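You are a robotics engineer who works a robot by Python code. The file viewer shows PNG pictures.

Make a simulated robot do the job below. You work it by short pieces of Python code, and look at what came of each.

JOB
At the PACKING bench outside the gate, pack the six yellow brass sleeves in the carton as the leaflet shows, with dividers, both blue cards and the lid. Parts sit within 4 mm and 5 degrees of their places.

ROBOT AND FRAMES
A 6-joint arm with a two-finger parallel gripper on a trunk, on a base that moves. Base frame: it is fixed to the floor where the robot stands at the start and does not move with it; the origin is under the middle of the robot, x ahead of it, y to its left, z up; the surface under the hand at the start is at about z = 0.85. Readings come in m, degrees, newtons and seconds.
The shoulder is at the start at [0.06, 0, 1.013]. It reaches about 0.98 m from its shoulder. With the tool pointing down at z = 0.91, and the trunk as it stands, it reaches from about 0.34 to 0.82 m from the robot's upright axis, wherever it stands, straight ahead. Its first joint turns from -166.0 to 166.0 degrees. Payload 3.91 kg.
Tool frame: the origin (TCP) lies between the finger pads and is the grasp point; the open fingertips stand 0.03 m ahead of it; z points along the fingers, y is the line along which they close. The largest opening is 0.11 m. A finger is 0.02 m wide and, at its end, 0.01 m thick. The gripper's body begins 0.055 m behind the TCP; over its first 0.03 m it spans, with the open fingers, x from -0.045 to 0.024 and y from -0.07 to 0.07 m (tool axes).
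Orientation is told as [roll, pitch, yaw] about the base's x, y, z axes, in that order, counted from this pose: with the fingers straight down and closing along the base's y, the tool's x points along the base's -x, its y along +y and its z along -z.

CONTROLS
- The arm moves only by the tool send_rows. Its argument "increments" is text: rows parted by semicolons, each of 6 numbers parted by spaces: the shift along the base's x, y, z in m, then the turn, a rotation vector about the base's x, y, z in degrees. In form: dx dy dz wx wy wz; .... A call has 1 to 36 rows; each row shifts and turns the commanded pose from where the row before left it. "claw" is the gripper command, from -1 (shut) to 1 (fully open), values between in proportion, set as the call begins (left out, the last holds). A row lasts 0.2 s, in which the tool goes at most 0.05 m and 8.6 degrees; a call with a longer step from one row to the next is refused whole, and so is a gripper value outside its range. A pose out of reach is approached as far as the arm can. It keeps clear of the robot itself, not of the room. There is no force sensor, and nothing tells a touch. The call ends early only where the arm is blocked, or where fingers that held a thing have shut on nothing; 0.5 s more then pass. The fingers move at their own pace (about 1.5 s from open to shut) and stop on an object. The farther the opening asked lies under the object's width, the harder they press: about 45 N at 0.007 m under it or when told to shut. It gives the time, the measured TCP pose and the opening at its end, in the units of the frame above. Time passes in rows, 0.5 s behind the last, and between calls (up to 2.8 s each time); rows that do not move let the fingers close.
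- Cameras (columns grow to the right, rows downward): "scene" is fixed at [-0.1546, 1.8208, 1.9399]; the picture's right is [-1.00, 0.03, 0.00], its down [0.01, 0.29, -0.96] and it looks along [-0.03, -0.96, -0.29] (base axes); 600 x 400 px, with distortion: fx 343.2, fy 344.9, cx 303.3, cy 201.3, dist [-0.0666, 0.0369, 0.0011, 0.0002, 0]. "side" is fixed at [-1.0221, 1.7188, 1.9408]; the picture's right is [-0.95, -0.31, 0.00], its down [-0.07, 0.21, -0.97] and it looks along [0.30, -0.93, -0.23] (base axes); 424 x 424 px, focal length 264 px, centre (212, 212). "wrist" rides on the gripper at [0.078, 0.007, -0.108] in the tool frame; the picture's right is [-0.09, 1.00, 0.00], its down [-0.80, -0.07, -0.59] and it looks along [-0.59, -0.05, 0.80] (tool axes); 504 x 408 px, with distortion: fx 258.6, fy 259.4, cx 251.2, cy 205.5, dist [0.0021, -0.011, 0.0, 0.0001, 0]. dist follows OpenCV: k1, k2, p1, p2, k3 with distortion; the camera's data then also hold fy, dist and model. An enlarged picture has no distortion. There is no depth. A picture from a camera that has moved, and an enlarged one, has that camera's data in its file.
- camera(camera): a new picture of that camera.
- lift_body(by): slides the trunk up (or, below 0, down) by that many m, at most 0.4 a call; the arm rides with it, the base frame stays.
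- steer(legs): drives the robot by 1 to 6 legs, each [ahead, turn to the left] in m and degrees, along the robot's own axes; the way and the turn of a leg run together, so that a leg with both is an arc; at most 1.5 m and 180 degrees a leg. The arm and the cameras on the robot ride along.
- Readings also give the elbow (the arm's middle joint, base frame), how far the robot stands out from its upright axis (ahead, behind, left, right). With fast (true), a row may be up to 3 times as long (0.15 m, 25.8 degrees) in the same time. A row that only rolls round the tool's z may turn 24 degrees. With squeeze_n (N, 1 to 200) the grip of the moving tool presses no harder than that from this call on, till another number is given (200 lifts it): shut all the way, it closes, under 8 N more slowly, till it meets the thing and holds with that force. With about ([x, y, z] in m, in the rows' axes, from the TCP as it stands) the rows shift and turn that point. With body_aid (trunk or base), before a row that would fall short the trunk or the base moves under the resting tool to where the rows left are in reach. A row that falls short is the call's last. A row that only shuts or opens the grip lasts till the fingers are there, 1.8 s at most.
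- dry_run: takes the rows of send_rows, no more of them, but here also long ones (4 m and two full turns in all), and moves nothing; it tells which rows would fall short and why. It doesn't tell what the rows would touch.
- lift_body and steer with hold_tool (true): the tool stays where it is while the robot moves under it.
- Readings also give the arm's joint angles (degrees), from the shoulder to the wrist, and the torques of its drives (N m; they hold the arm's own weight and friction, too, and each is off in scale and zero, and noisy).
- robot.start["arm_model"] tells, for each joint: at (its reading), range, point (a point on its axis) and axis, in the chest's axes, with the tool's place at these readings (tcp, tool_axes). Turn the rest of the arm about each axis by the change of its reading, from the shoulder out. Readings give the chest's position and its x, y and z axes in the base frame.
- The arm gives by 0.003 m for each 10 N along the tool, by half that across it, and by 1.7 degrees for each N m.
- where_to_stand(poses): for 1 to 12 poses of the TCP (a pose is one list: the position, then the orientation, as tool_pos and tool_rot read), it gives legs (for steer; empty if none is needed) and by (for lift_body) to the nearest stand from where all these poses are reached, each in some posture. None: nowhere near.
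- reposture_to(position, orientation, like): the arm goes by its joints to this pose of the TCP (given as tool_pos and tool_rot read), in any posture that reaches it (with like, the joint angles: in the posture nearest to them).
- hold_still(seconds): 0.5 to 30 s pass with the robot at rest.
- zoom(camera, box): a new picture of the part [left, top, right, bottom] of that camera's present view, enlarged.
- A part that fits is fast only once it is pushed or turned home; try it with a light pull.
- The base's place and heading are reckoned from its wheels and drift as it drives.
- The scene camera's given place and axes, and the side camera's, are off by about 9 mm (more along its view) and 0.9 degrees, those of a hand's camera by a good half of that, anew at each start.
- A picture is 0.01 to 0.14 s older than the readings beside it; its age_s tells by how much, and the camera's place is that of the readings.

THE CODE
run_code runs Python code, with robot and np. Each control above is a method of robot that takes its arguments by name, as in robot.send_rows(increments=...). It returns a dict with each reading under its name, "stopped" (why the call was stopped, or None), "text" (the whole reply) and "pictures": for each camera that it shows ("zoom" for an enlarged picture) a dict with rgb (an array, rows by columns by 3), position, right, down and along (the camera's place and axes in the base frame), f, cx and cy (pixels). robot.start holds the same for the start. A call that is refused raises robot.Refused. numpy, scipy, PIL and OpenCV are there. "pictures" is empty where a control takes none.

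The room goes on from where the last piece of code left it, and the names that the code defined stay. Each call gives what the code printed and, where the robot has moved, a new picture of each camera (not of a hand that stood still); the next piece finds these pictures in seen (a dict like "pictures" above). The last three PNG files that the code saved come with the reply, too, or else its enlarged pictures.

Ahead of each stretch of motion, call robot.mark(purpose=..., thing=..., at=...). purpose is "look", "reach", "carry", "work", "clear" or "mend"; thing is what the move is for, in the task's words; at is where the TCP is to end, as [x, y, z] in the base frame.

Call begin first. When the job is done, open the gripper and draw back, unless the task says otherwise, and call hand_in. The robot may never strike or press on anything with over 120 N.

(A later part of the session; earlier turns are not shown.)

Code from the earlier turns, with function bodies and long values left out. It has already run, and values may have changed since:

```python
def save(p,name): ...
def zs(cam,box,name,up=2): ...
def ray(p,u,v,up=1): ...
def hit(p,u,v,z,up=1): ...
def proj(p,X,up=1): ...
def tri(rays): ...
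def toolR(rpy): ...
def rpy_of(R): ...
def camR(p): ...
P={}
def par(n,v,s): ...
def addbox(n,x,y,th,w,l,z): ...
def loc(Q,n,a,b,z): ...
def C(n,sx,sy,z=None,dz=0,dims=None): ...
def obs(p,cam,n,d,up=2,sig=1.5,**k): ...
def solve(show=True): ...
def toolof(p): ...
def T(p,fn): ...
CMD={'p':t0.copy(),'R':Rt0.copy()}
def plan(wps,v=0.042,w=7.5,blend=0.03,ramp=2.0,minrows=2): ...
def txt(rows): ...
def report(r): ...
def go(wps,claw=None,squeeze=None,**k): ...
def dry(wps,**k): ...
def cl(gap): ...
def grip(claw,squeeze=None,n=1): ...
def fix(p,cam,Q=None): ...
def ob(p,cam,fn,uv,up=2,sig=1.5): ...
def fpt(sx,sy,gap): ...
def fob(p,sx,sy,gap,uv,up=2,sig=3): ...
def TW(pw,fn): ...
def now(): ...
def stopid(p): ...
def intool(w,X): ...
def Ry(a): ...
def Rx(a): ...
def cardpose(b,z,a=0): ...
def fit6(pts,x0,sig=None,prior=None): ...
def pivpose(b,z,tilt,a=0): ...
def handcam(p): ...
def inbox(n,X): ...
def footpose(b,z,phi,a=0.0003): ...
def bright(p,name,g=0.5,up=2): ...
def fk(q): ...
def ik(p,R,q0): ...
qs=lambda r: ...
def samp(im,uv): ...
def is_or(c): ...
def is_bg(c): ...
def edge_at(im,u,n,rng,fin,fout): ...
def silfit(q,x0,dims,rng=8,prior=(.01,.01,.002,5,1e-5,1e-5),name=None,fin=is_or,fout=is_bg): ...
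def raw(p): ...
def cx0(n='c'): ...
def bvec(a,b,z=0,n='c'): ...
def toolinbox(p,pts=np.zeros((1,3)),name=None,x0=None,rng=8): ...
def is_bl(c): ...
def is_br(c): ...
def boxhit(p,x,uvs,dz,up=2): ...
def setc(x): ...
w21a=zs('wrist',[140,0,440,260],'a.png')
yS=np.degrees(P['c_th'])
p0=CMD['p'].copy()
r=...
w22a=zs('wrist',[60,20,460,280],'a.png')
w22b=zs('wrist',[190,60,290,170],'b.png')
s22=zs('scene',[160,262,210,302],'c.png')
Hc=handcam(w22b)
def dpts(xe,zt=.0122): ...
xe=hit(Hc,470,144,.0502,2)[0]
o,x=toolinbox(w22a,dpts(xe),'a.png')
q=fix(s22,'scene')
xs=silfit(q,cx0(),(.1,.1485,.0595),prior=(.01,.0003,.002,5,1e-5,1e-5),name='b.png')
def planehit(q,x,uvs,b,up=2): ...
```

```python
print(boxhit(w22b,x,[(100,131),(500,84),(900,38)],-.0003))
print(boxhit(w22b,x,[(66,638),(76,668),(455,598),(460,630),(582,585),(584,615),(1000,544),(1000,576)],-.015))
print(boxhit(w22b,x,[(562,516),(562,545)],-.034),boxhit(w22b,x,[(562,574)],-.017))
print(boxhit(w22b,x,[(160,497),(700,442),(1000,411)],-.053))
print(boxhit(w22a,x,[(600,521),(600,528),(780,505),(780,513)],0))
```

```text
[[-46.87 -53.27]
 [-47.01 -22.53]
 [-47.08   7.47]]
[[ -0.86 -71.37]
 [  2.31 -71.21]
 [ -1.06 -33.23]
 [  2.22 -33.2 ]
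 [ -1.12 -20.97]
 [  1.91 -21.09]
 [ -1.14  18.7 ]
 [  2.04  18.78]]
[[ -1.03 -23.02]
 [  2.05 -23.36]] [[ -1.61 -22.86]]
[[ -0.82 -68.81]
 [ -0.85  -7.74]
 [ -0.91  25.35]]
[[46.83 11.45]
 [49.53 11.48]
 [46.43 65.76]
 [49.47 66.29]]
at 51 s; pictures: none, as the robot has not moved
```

```python
r=go([(CMD['p']+bvec(-.0013,.0003,-.007),None)],v=0.01,minrows=3,ramp=1)
w23a=zs('wrist',[60,20,460,280],'a.png'); w23b=zs('wrist',[190,50,274,118],'b.png'); s23=zs('scene',[160,262,210,302],'c.png')
o,x=toolinbox(w23a,dpts(xe))
```

```text
t 52.2 stopped None pos [0.499  0.0483 0.9643] err mm [-0.4  0.4 -1.7] rot [-0.1, -0.1, -8.4] cmd [ 0.    0.   -8.35] gap 0.0016
  q [-6.4, 15.1, 0.0, 116.8, -0.2, 48.1, 14.9] tq [0.3, -14.8, -0.33, -8.01, 0.08, -0.02, -0.15] chest [0.0002, -0.0015, 1.0116] [0.0006, 0.0022, -0.0]
1.24 times; it has an f, cx and cy of its own
6.00 times; it has an f, cx and cy of its own
9.68 times; it has an f, cx and cy of its own
sil [ 0.5035  0.0722  0.9141 -8.3545  0.     -0.    ] n 205 med 0.22 [(0, 4), (1, 0), (2, 1), (3, 2), (4, 7), (7, 3)]
yaw rel [-0.18  0.07 -0.05] in box mm (z from rim) [[  1.08 -24.39   1.35]
 [-45.42 -24.35   1.41]
 [ 47.58 -24.43   1.29]]
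at 52 s; pictures: scene, wrist, side, a.png, b.png, c.png
```

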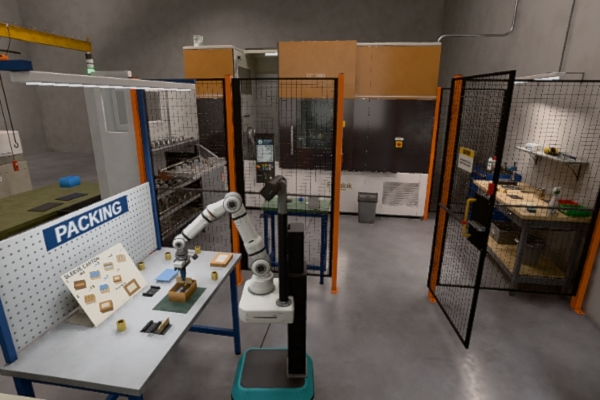

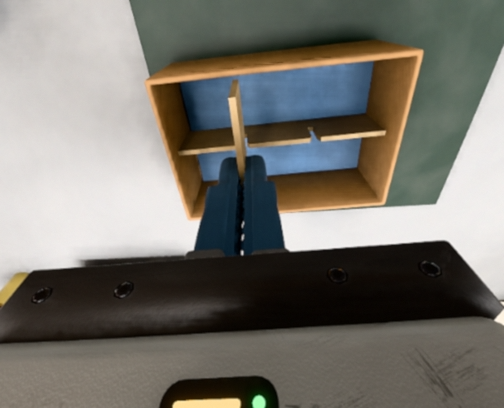

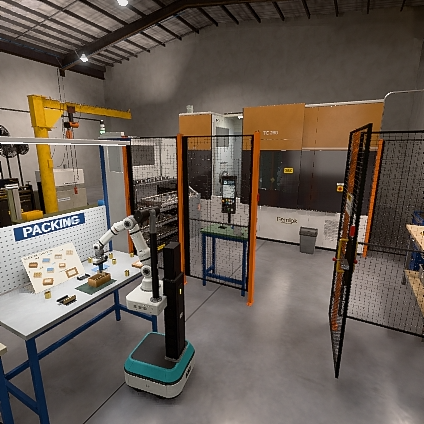

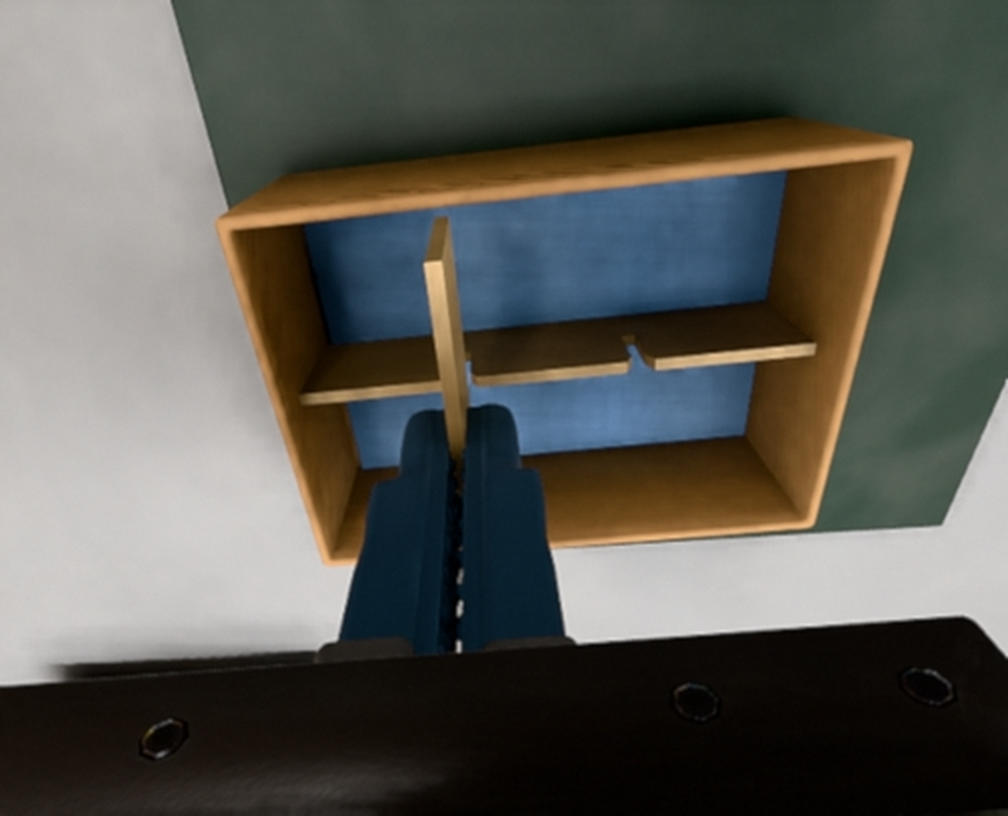

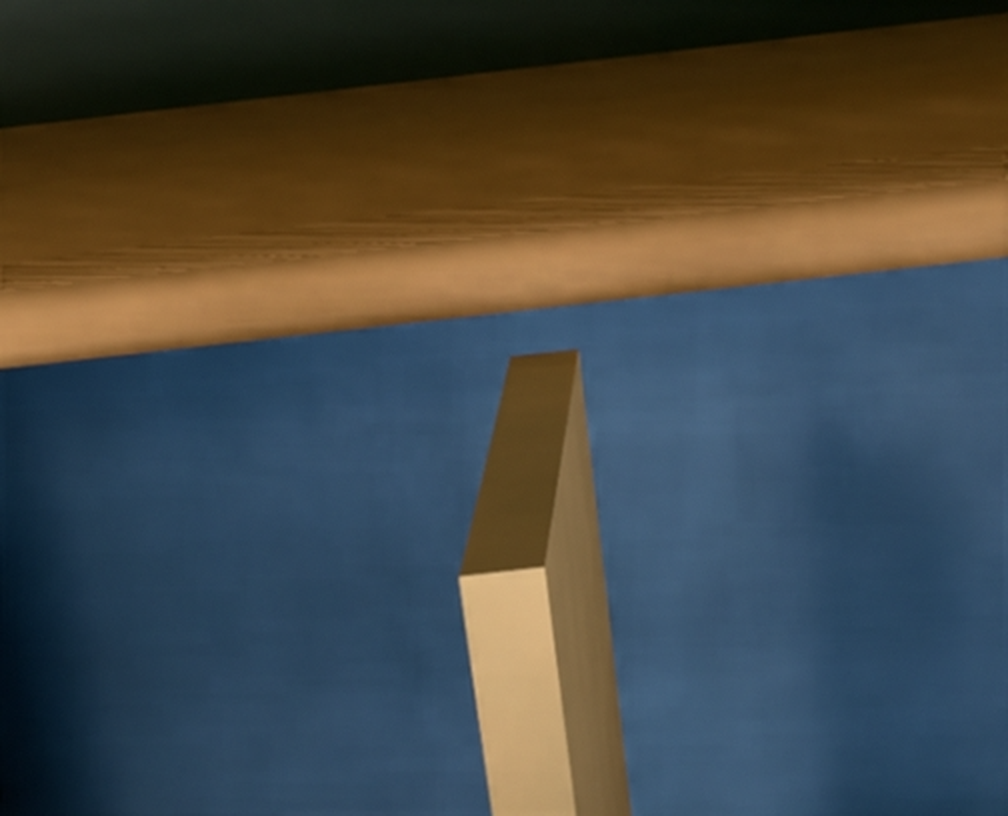

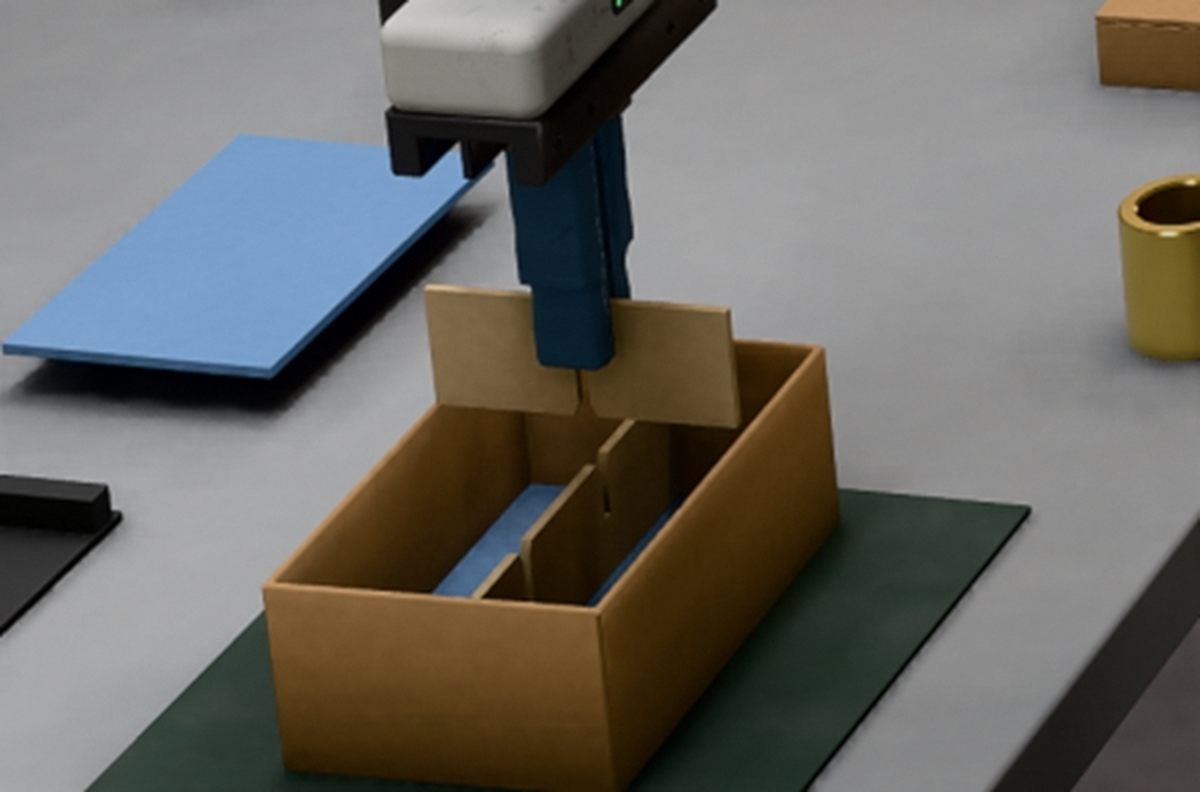

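```python
r=go([(CMD['p']+bvec(-.0008,0,-.0005),None)],v=0.01,minrows=1,ramp=.5)
w24a=zs('wrist',[60,20,460,280],'a.png'); w24b=zs('wrist',[190,50,274,118],'b.png'); s24=zs('scene',[160,262,210,302],'c.png')
o,x=toolinbox(w24a,dpts(xe))
```

```text
t 52.6 stopped None pos [0.4989 0.0485 0.965 ] err mm [ 0.3  0.4 -0.5] rot [-0.1, -0.1, -8.4] cmd [ 0.    0.   -8.35] gap 0.0016
  q [-6.4, 15.0, 0.0, 116.9, -0.2, 48.0, 15.0] tq [-0.33, -14.66, -0.33, -7.95, -0.01, -0.12, -0.11] chest [0.0001, -0.0015, 1.0116] [0.0006, 0.0022, -0.0]
1.24 times; it has an f, cx and cy of its own
6.00 times; it has an f, cx and cy of its own
9.68 times; it has an f, cx and cy of its own
sil [ 0.5043  0.0715  0.9139 -8.5434  0.     -0.    ] n 200 med 0.19 [(0, 4), (1, 0), (2, 1), (3, 2), (4, 7), (7, 3)]
yaw rel [-0.16  0.   -0.08] in box mm (z from rim) [[  0.06 -24.56   1.26]
 [-46.44 -24.5    1.26]
 [ 46.56 -24.63   1.26]]
at 53 s; pictures: scene, wrist, side, a.png, b.png, c.png
```

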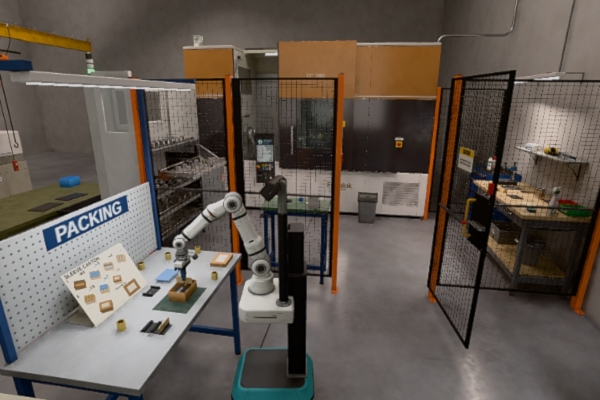

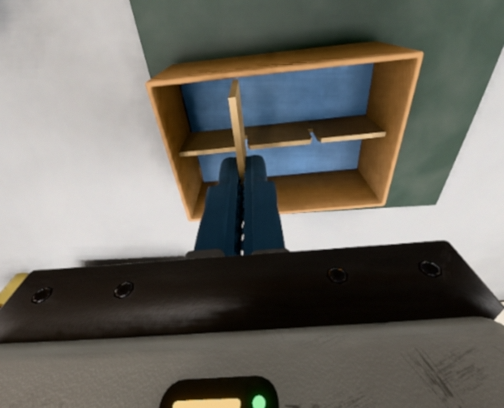

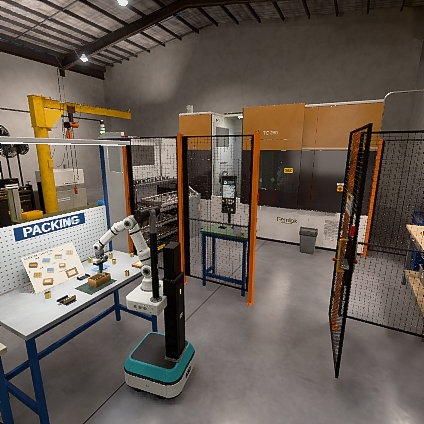

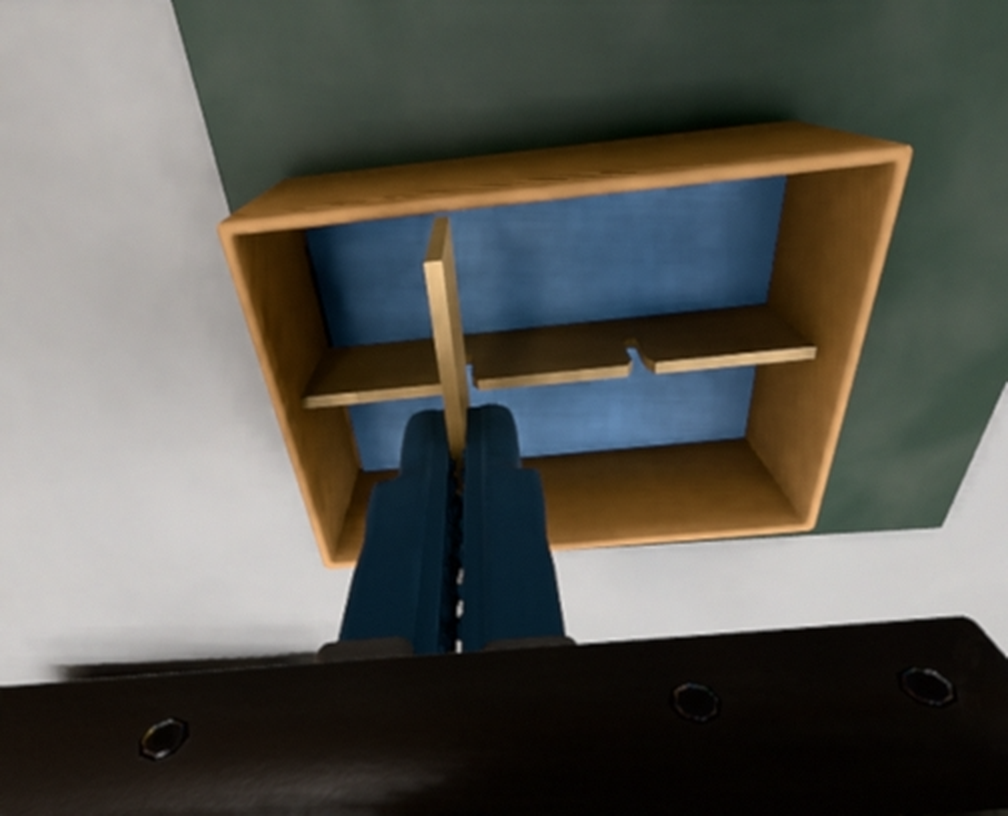

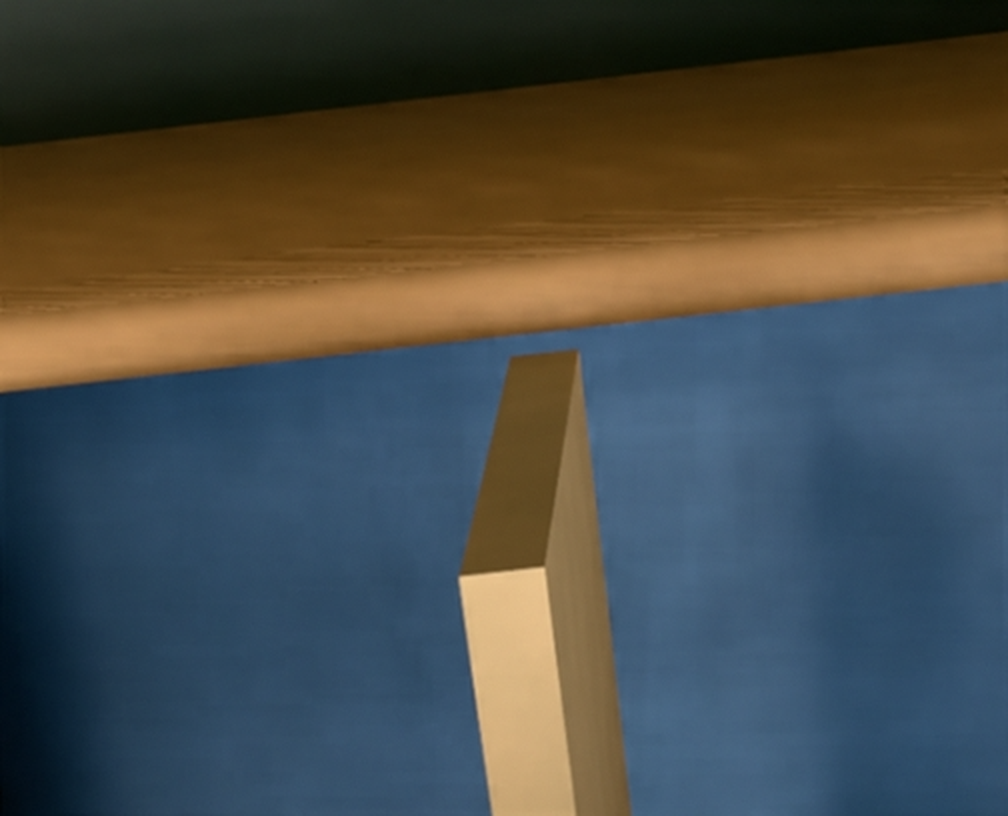

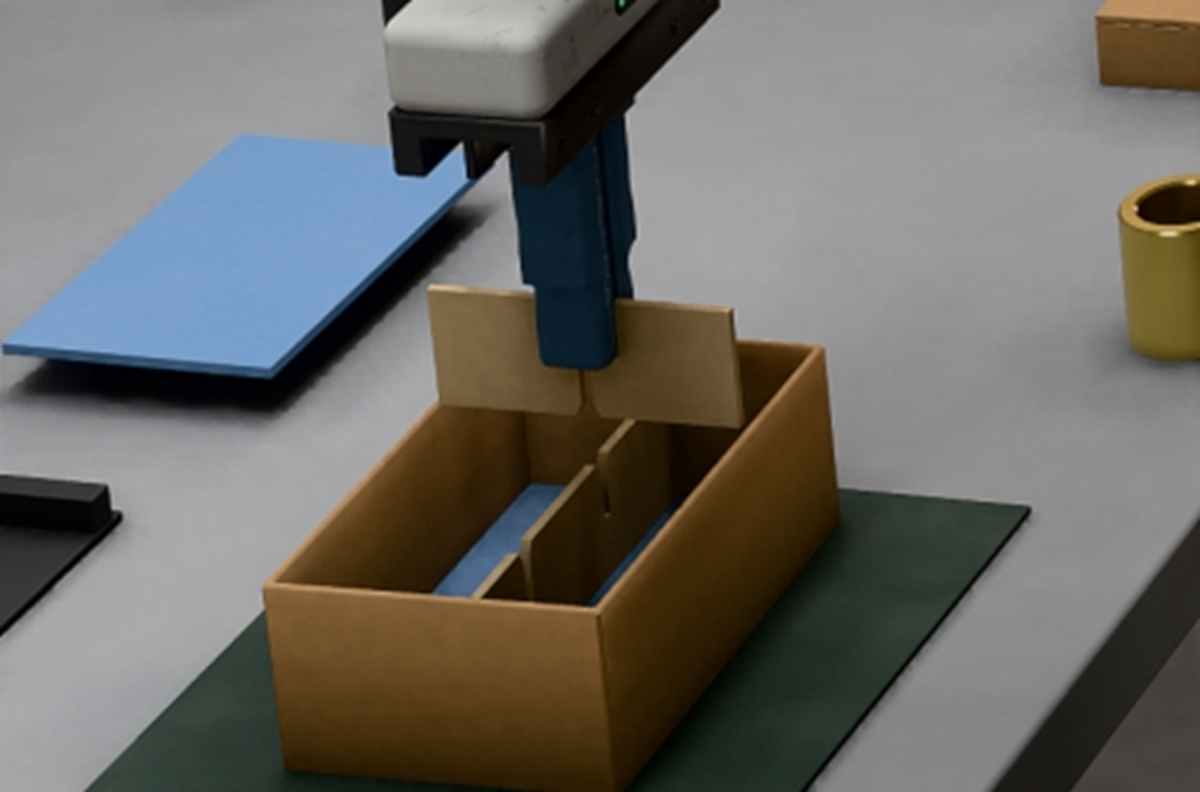

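```python
r=go([(CMD['p']+bvec(-.0003,0,-.013),None)],v=0.006,minrows=3,ramp=1.5)
w25a=zs('wrist',[60,20,460,280],'a.png'); w25b=zs('wrist',[190,70,300,175],'b.png'); s25=zs('scene',[160,262,210,302],'c.png')
o,x=toolinbox(w25a,dpts(xe))
```

```text
t 53.8 stopped None pos [0.4987 0.0482 0.9514] err mm [ 0.4  0.1 -1.1] rot [-0.1, 0.0, -8.4] cmd [ 0.    0.   -8.35] gap 0.0016
  q [-6.4, 16.3, 0.0, 117.6, -0.2, 46.1, 15.0] tq [0.03, -14.48, -0.43, -7.79, 0.01, -0.1, -0.11] chest [0.0001, -0.0015, 1.0116] [0.0006, 0.0022, -0.0]
1.24 times; it has an f, cx and cy of its own
3.90 times; it has an f, cx and cy of its own
9.68 times; it has an f, cx and cy of its own
sil [ 0.504   0.0723  0.9132 -8.2528 -0.      0.    ] n 195 med 0.13 [(0, 4), (1, 0), (2, 1), (3, 2), (4, 7), (7, 3)]
yaw rel [-0.07  0.03 -0.12] in box mm (z from rim) [[  0.53 -24.42 -11.57]
 [-45.97 -24.32 -11.54]
 [ 47.03 -24.52 -11.6 ]]
at 54 s; pictures: scene, wrist, side, a.png, b.png, c.png
```

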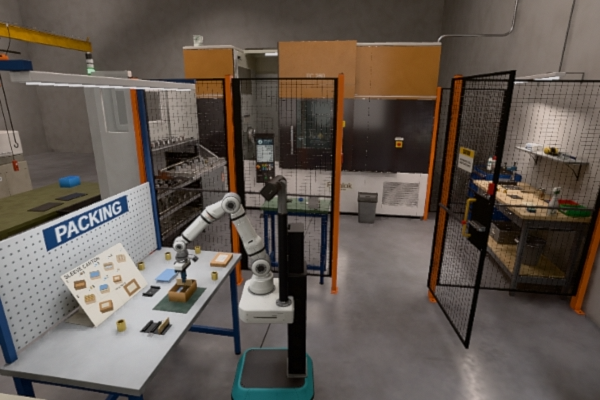

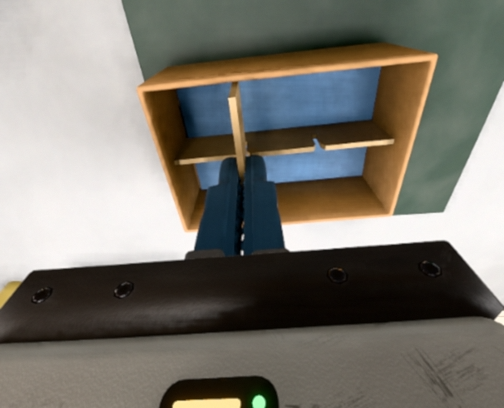

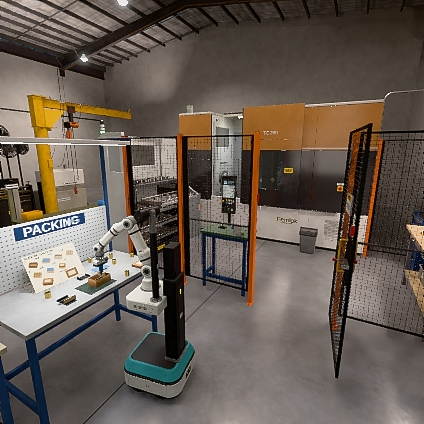

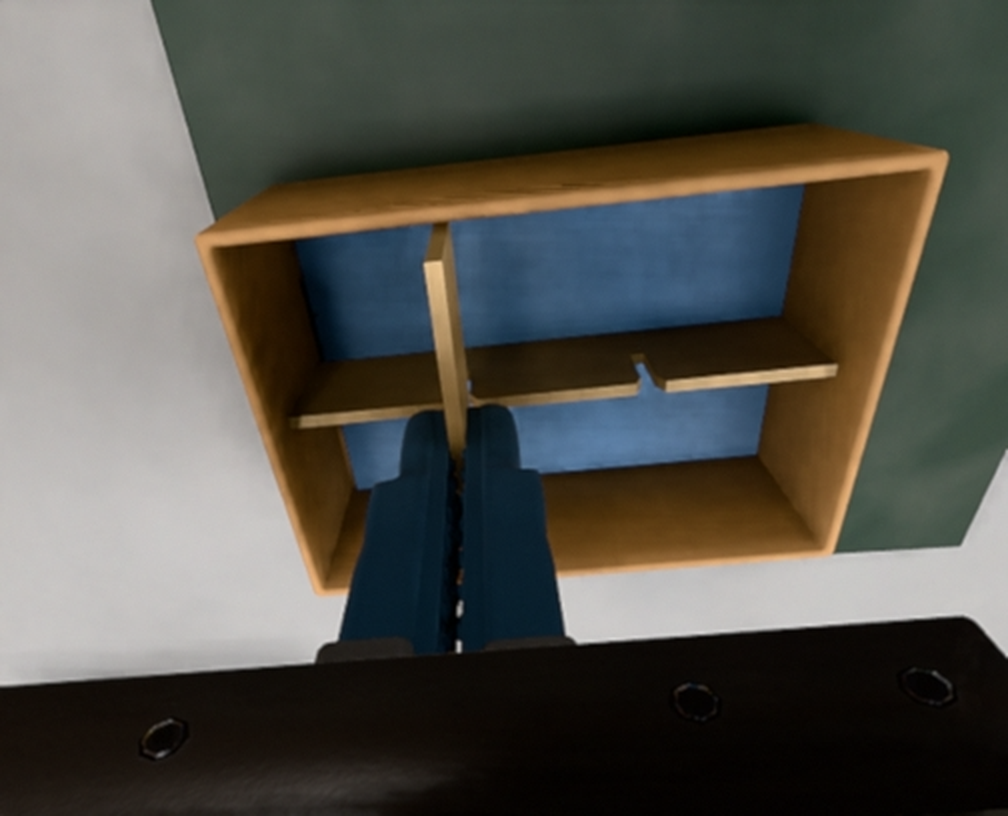

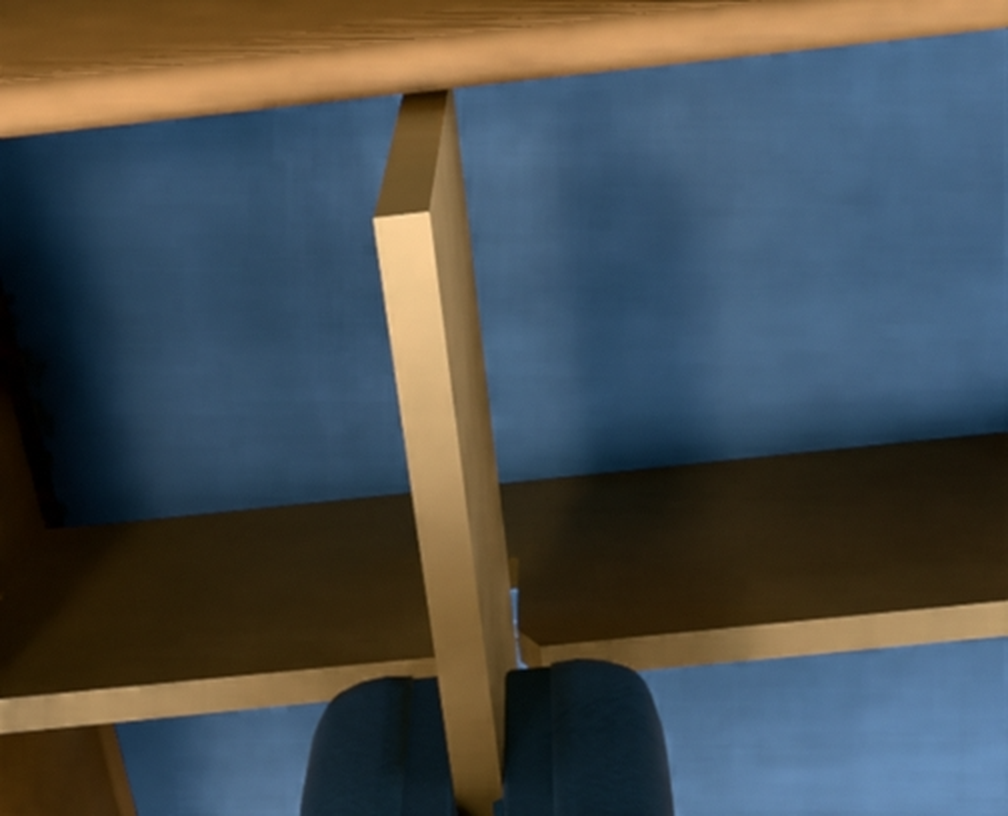

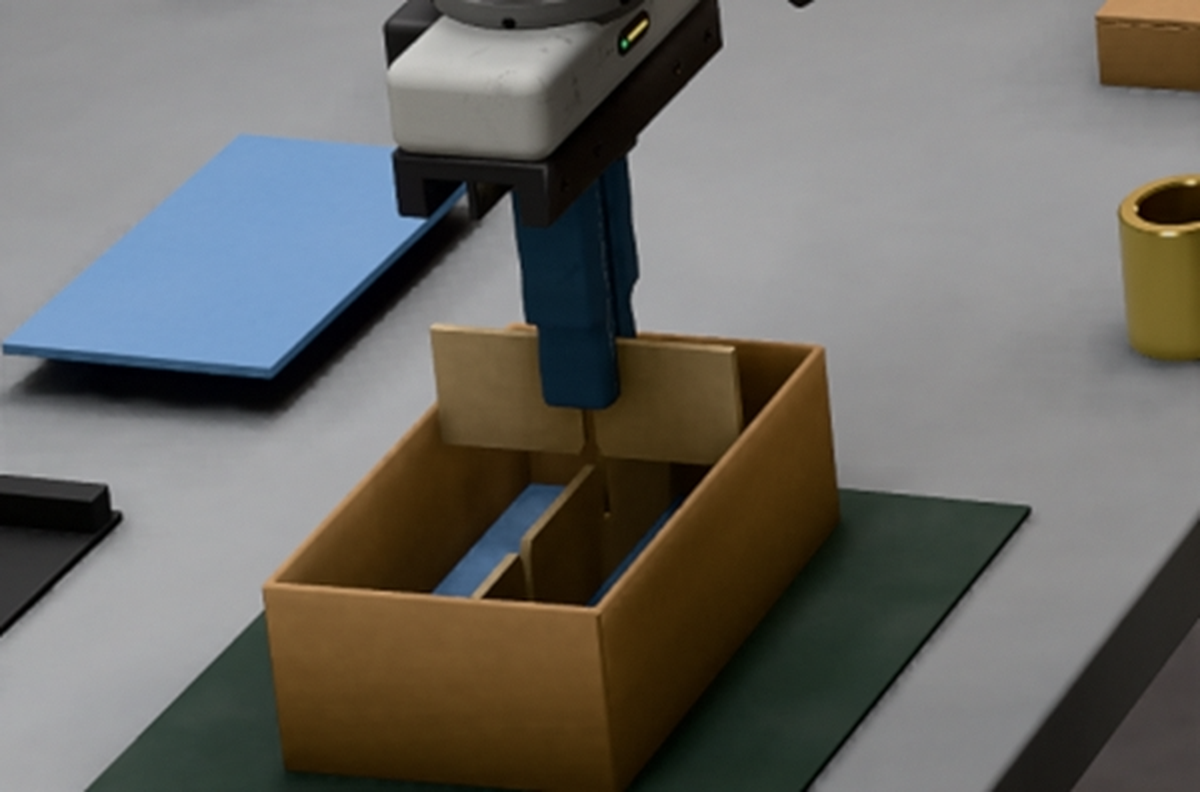

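```python
w25c=zs('wrist',[280,110,364,178],'a.png'); w25d=zs('wrist',[210,110,294,178],'b.png')
bright(w25c,'a.png',.6);bright(w25d,'b.png',.6)
s25b=zs('scene',[170,272,200,292],'c.png');bright(s25b,'c.png',.6)
```

```text
6.00 times; it has an f, cx and cy of its own
6.00 times; it has an f, cx and cy of its own
15.20 times; it has an f, cx and cy of its own
at 54 s; pictures: a.png, b.png, c.png
```

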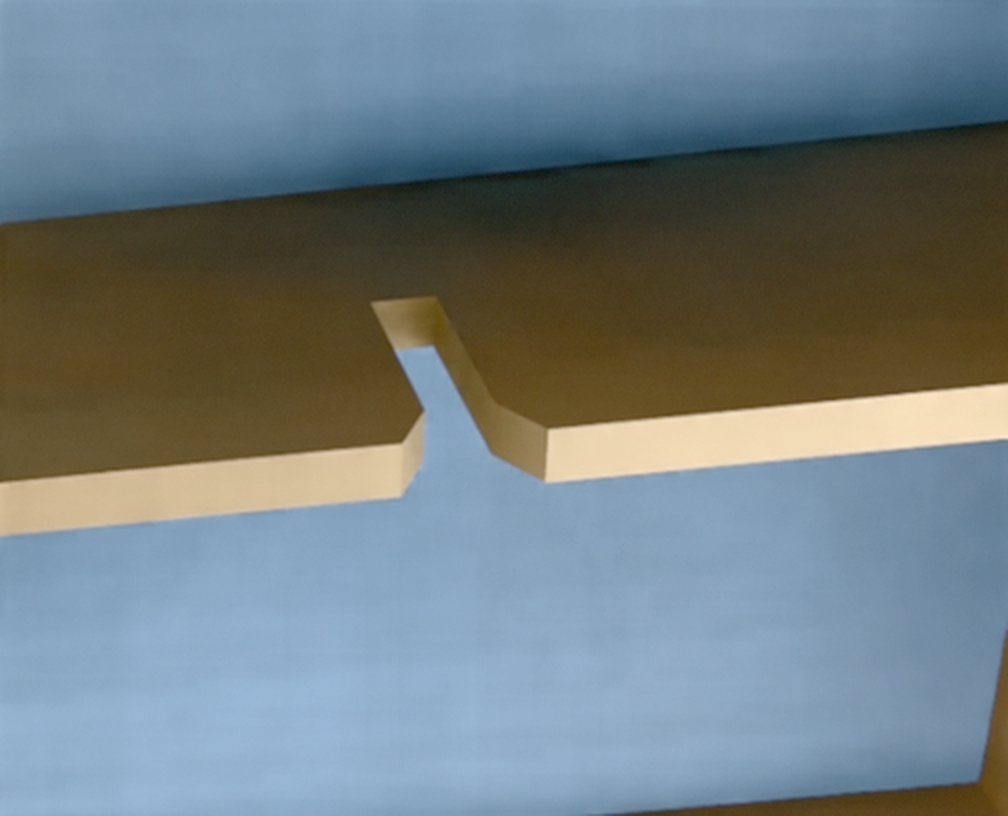

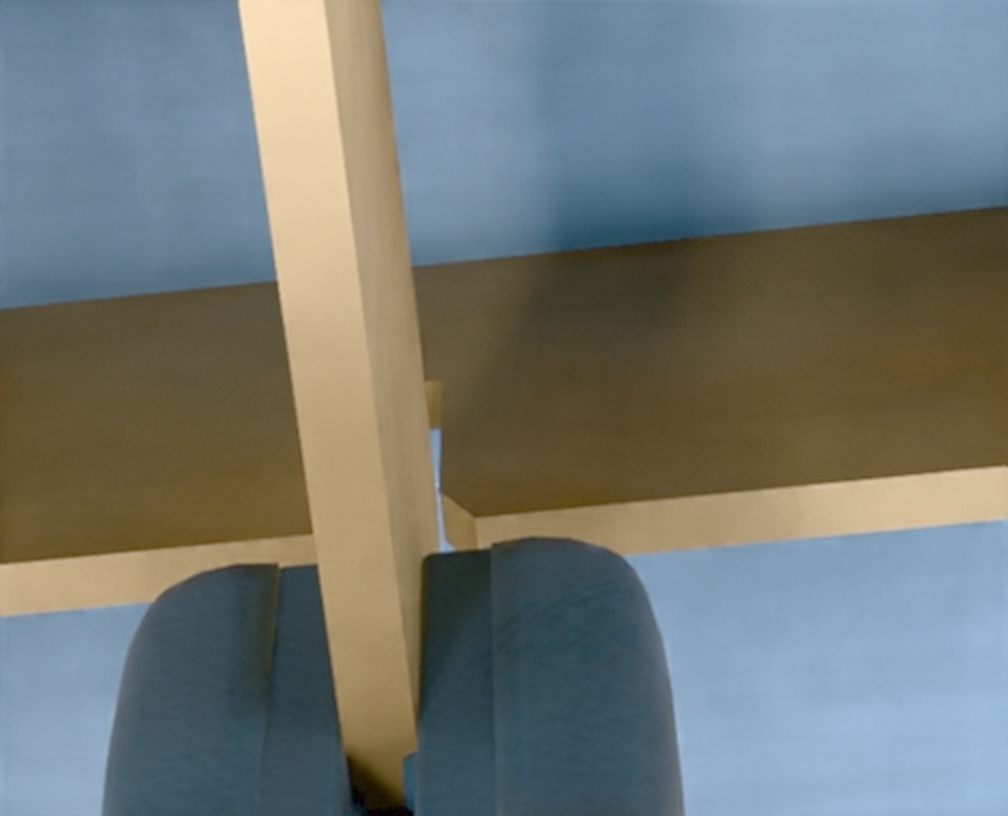

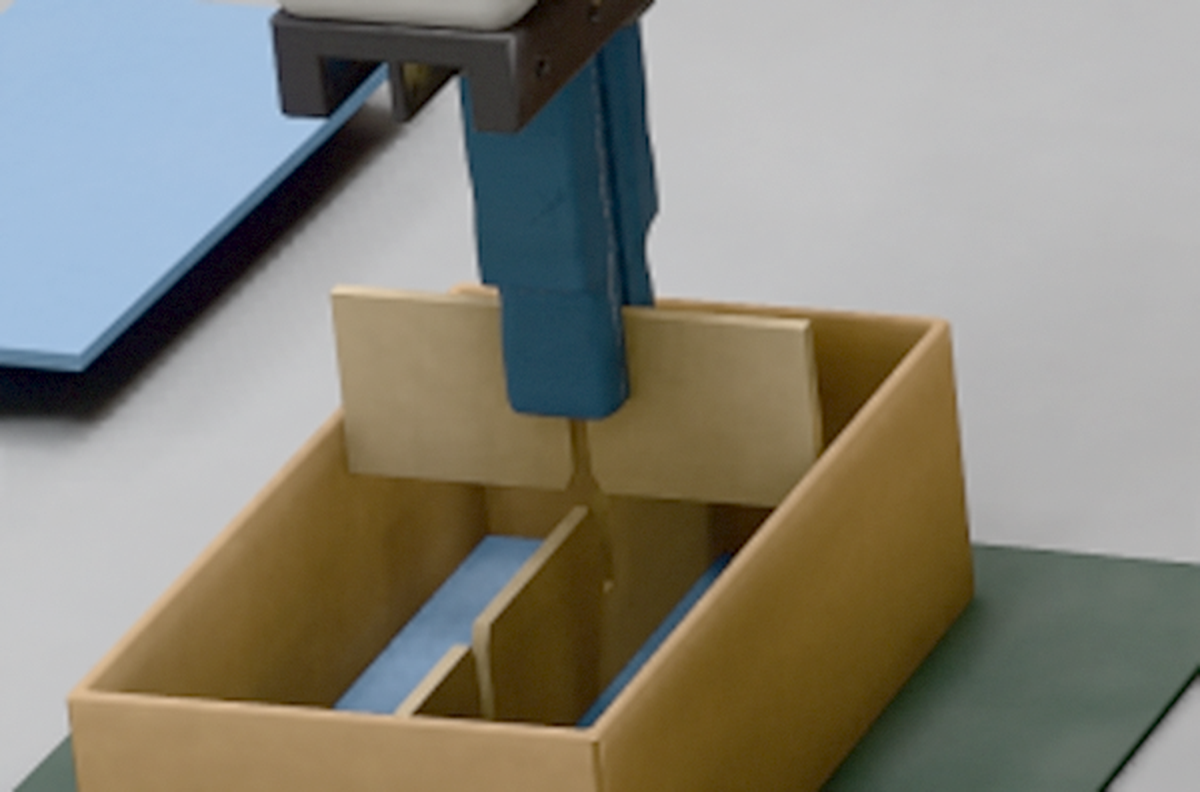

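```python
def xhit(Hc,uvs,x0,up=2):
    out=[]
    for u,v in uvs:
        o,d=ray(Hc,u,v,up); out.append(o+d*(x0-o[0])/d[0])
    return np.round(np.array(out)*1000,2)
for x0 in (0.0002,0.0009):
    print(xhit(handcam(w25c),[(402,443),(424,411),(371,302),(436,296),(494,402),(548,429),(500,172)],x0))
    print(xhit(handcam(w25d),[(476,517),(441,490),(441,380),(500,258)],x0))
```

```text
[[ 0.2  44.62 53.5 ]
 [ 0.2  46.57 57.26]
 [ 0.2  46.71 72.88]
 [ 0.2  50.48 72.86]
 [ 0.2  50.42 57.57]
 [ 0.2  52.39 53.55]
 [ 0.2  58.41 91.58]]
[[ 0.2   3.36 53.08]
 [ 0.2   1.43 56.91]
 [ 0.2   1.36 72.11]
 [ 0.2   5.05 90.72]]
[[ 0.9  44.29 52.  ]
 [ 0.9  46.22 55.73]
 [ 0.9  46.35 71.2 ]
 [ 0.9  50.09 71.18]
 [ 0.9  50.04 56.04]
 [ 0.9  51.98 52.06]
 [ 0.9  57.94 89.72]]
[[ 0.9   3.43 51.59]
 [ 0.9   1.52 55.39]
 [ 0.9   1.44 70.44]
 [ 0.9   5.1  88.87]]
at 54 s; pictures: none, as the robot has not moved
```

```python
r=go([(CMD['p']+bvec(-.0003,-.0004,-.004),None),(CMD['p']+bvec(-.0006,-.0004,-.0225),None)],v=0.006,ramp=1.5,blend=.002)
w26a=zs('wrist',[60,20,480,280],'a.png'); w26b=zs('wrist',[280,120,364,188],'b.png'); s26=zs('scene',[170,272,200,292],'c.png');bright(s26,'c.png',.6)
o,x=toolinbox(w26a,dpts(xe))
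```

```text
t 55.3 stopped None pos [0.4983 0.0485 0.9293] err mm [ 0.6  0.7 -0.7] rot [-0.1, -0.1, -8.4] cmd [ 0.    0.   -8.35] gap 0.0016
  q [-6.4, 18.4, 0.0, 118.9, -0.2, 42.6, 15.0] tq [-0.08, -14.83, -0.24, -7.36, 0.04, 0.05, -0.12] chest [-0.0, -0.0015, 1.0117] [0.0006, 0.0022, -0.0]
1.18 times; it has an f, cx and cy of its own
6.00 times; it has an f, cx and cy of its own
15.20 times; it has an f, cx and cy of its own
sil [ 0.5025  0.0724  0.9138 -8.251  -0.      0.    ] n 190 med 0.17 [(0, 4), (1, 0), (2, 1), (3, 2), (4, 7), (7, 3)]
yaw rel [-0.06 -0.04 -0.1 ] in box mm (z from rim) [[  0.19 -24.31 -34.06]
 [-46.31 -24.23 -34.1 ]
 [ 46.69 -24.39 -34.03]]
at 55 s; pictures: scene, wrist, side, a.png, b.png, c.png
```

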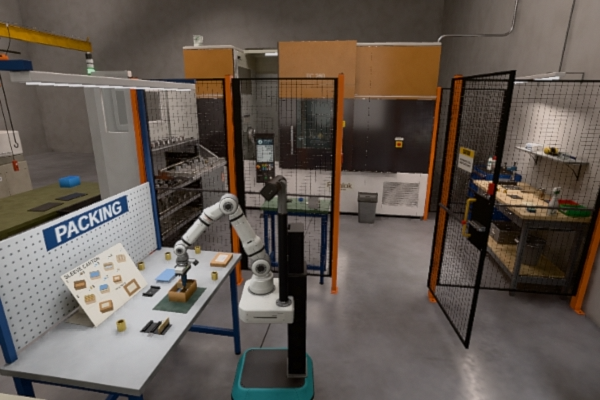

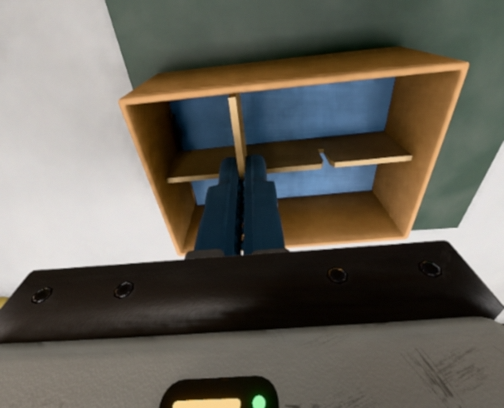

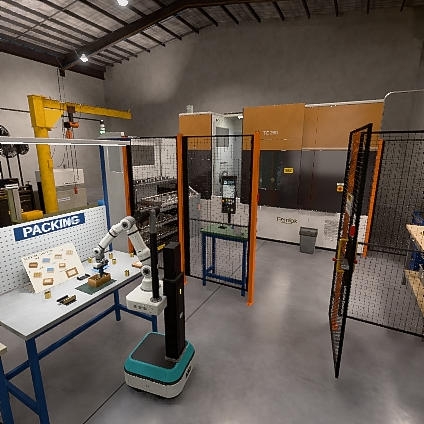

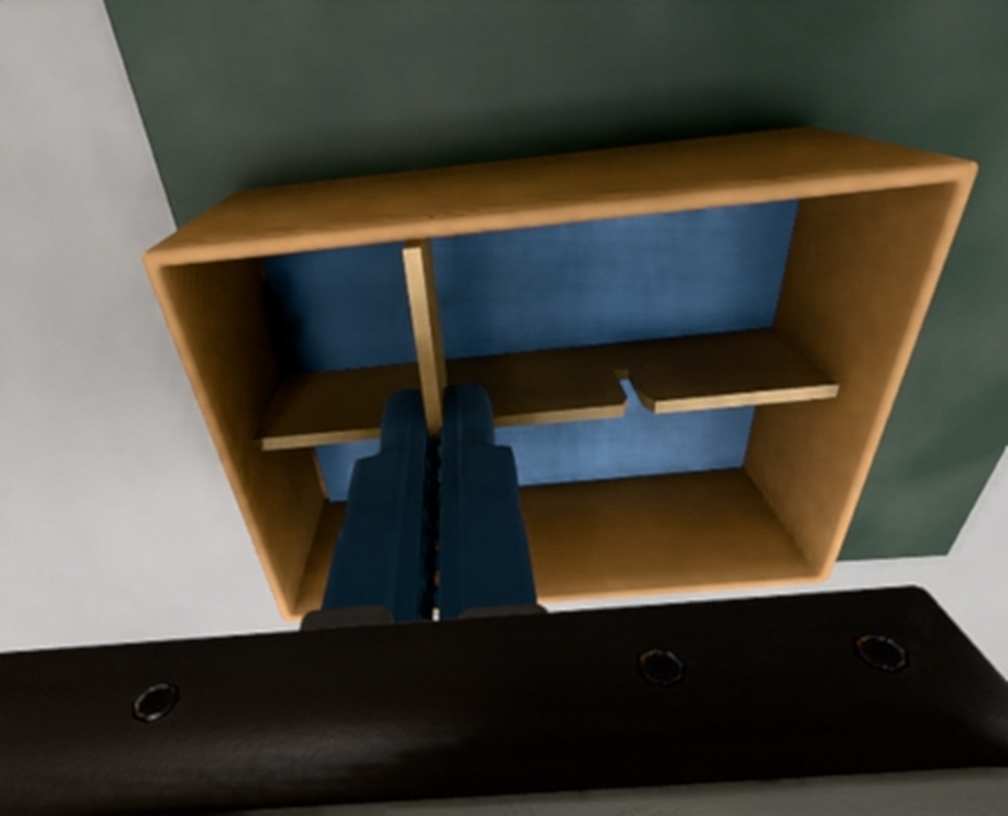

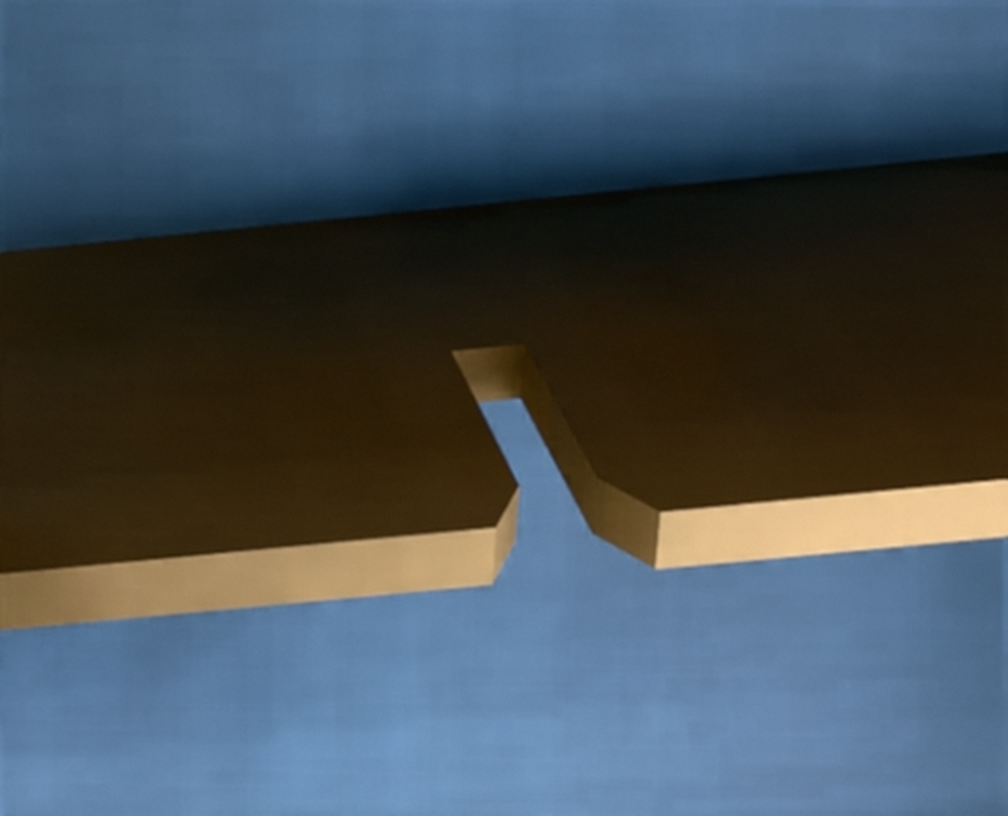

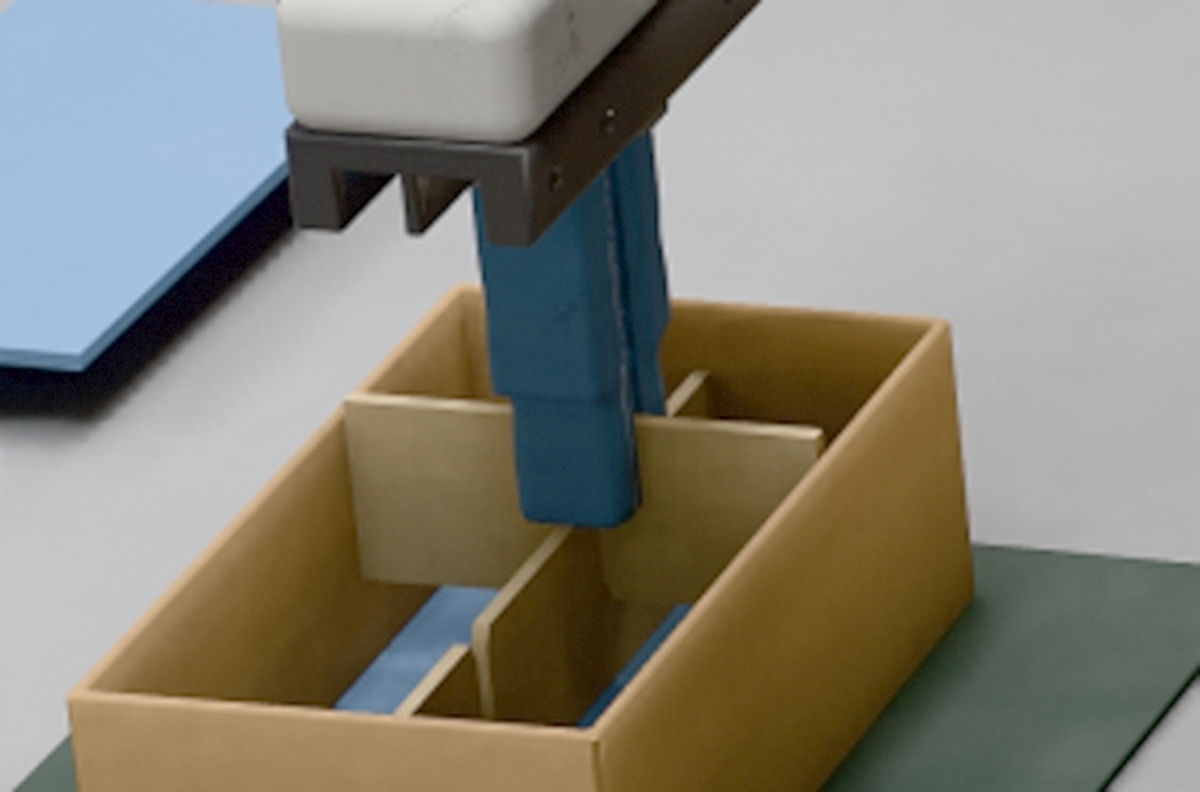

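```python
a=xhit(handcam(w26b),[(496,527),(519,486),(452,351),(524,345),(598,477),(659,511)],0.0002);print(a)
if abs(a[:,1].mean()-48.6)<1.5:
    r=grip(cl(0.013),squeeze=200)
w27a=zs('wrist',[60,20,480,280],'a.png'); s27=zs('scene',[170,272,200,292],'c.png');bright(s27,'c.png',.6)
```

```text
[[ 0.2  44.41 30.25]
 [ 0.2  46.38 34.12]
 [ 0.2  46.45 49.6 ]
 [ 0.2  50.19 49.52]
 [ 0.2  50.23 34.31]
 [ 0.2  52.12 30.39]]
t 56.0 stopped None pos [0.4984 0.0486 0.9292] err mm [ 0.7  0.8 -0.8] rot [-0.1, -0.1, -8.4] cmd [ 0.    0.   -8.35] gap 0.0127
  q [-6.4, 18.4, 0.0, 118.9, -0.2, 42.6, 15.0] tq [0.1, -14.76, -0.39, -7.58, 0.02, -0.04, -0.15] chest [0.0001, -0.0015, 1.0116] [0.0006, 0.0022, -0.0]
1.18 times; it has an f, cx and cy of its own
15.20 times; it has an f, cx and cy of its own
at 56 s; pictures: scene, wrist, side, a.png, c.png
```

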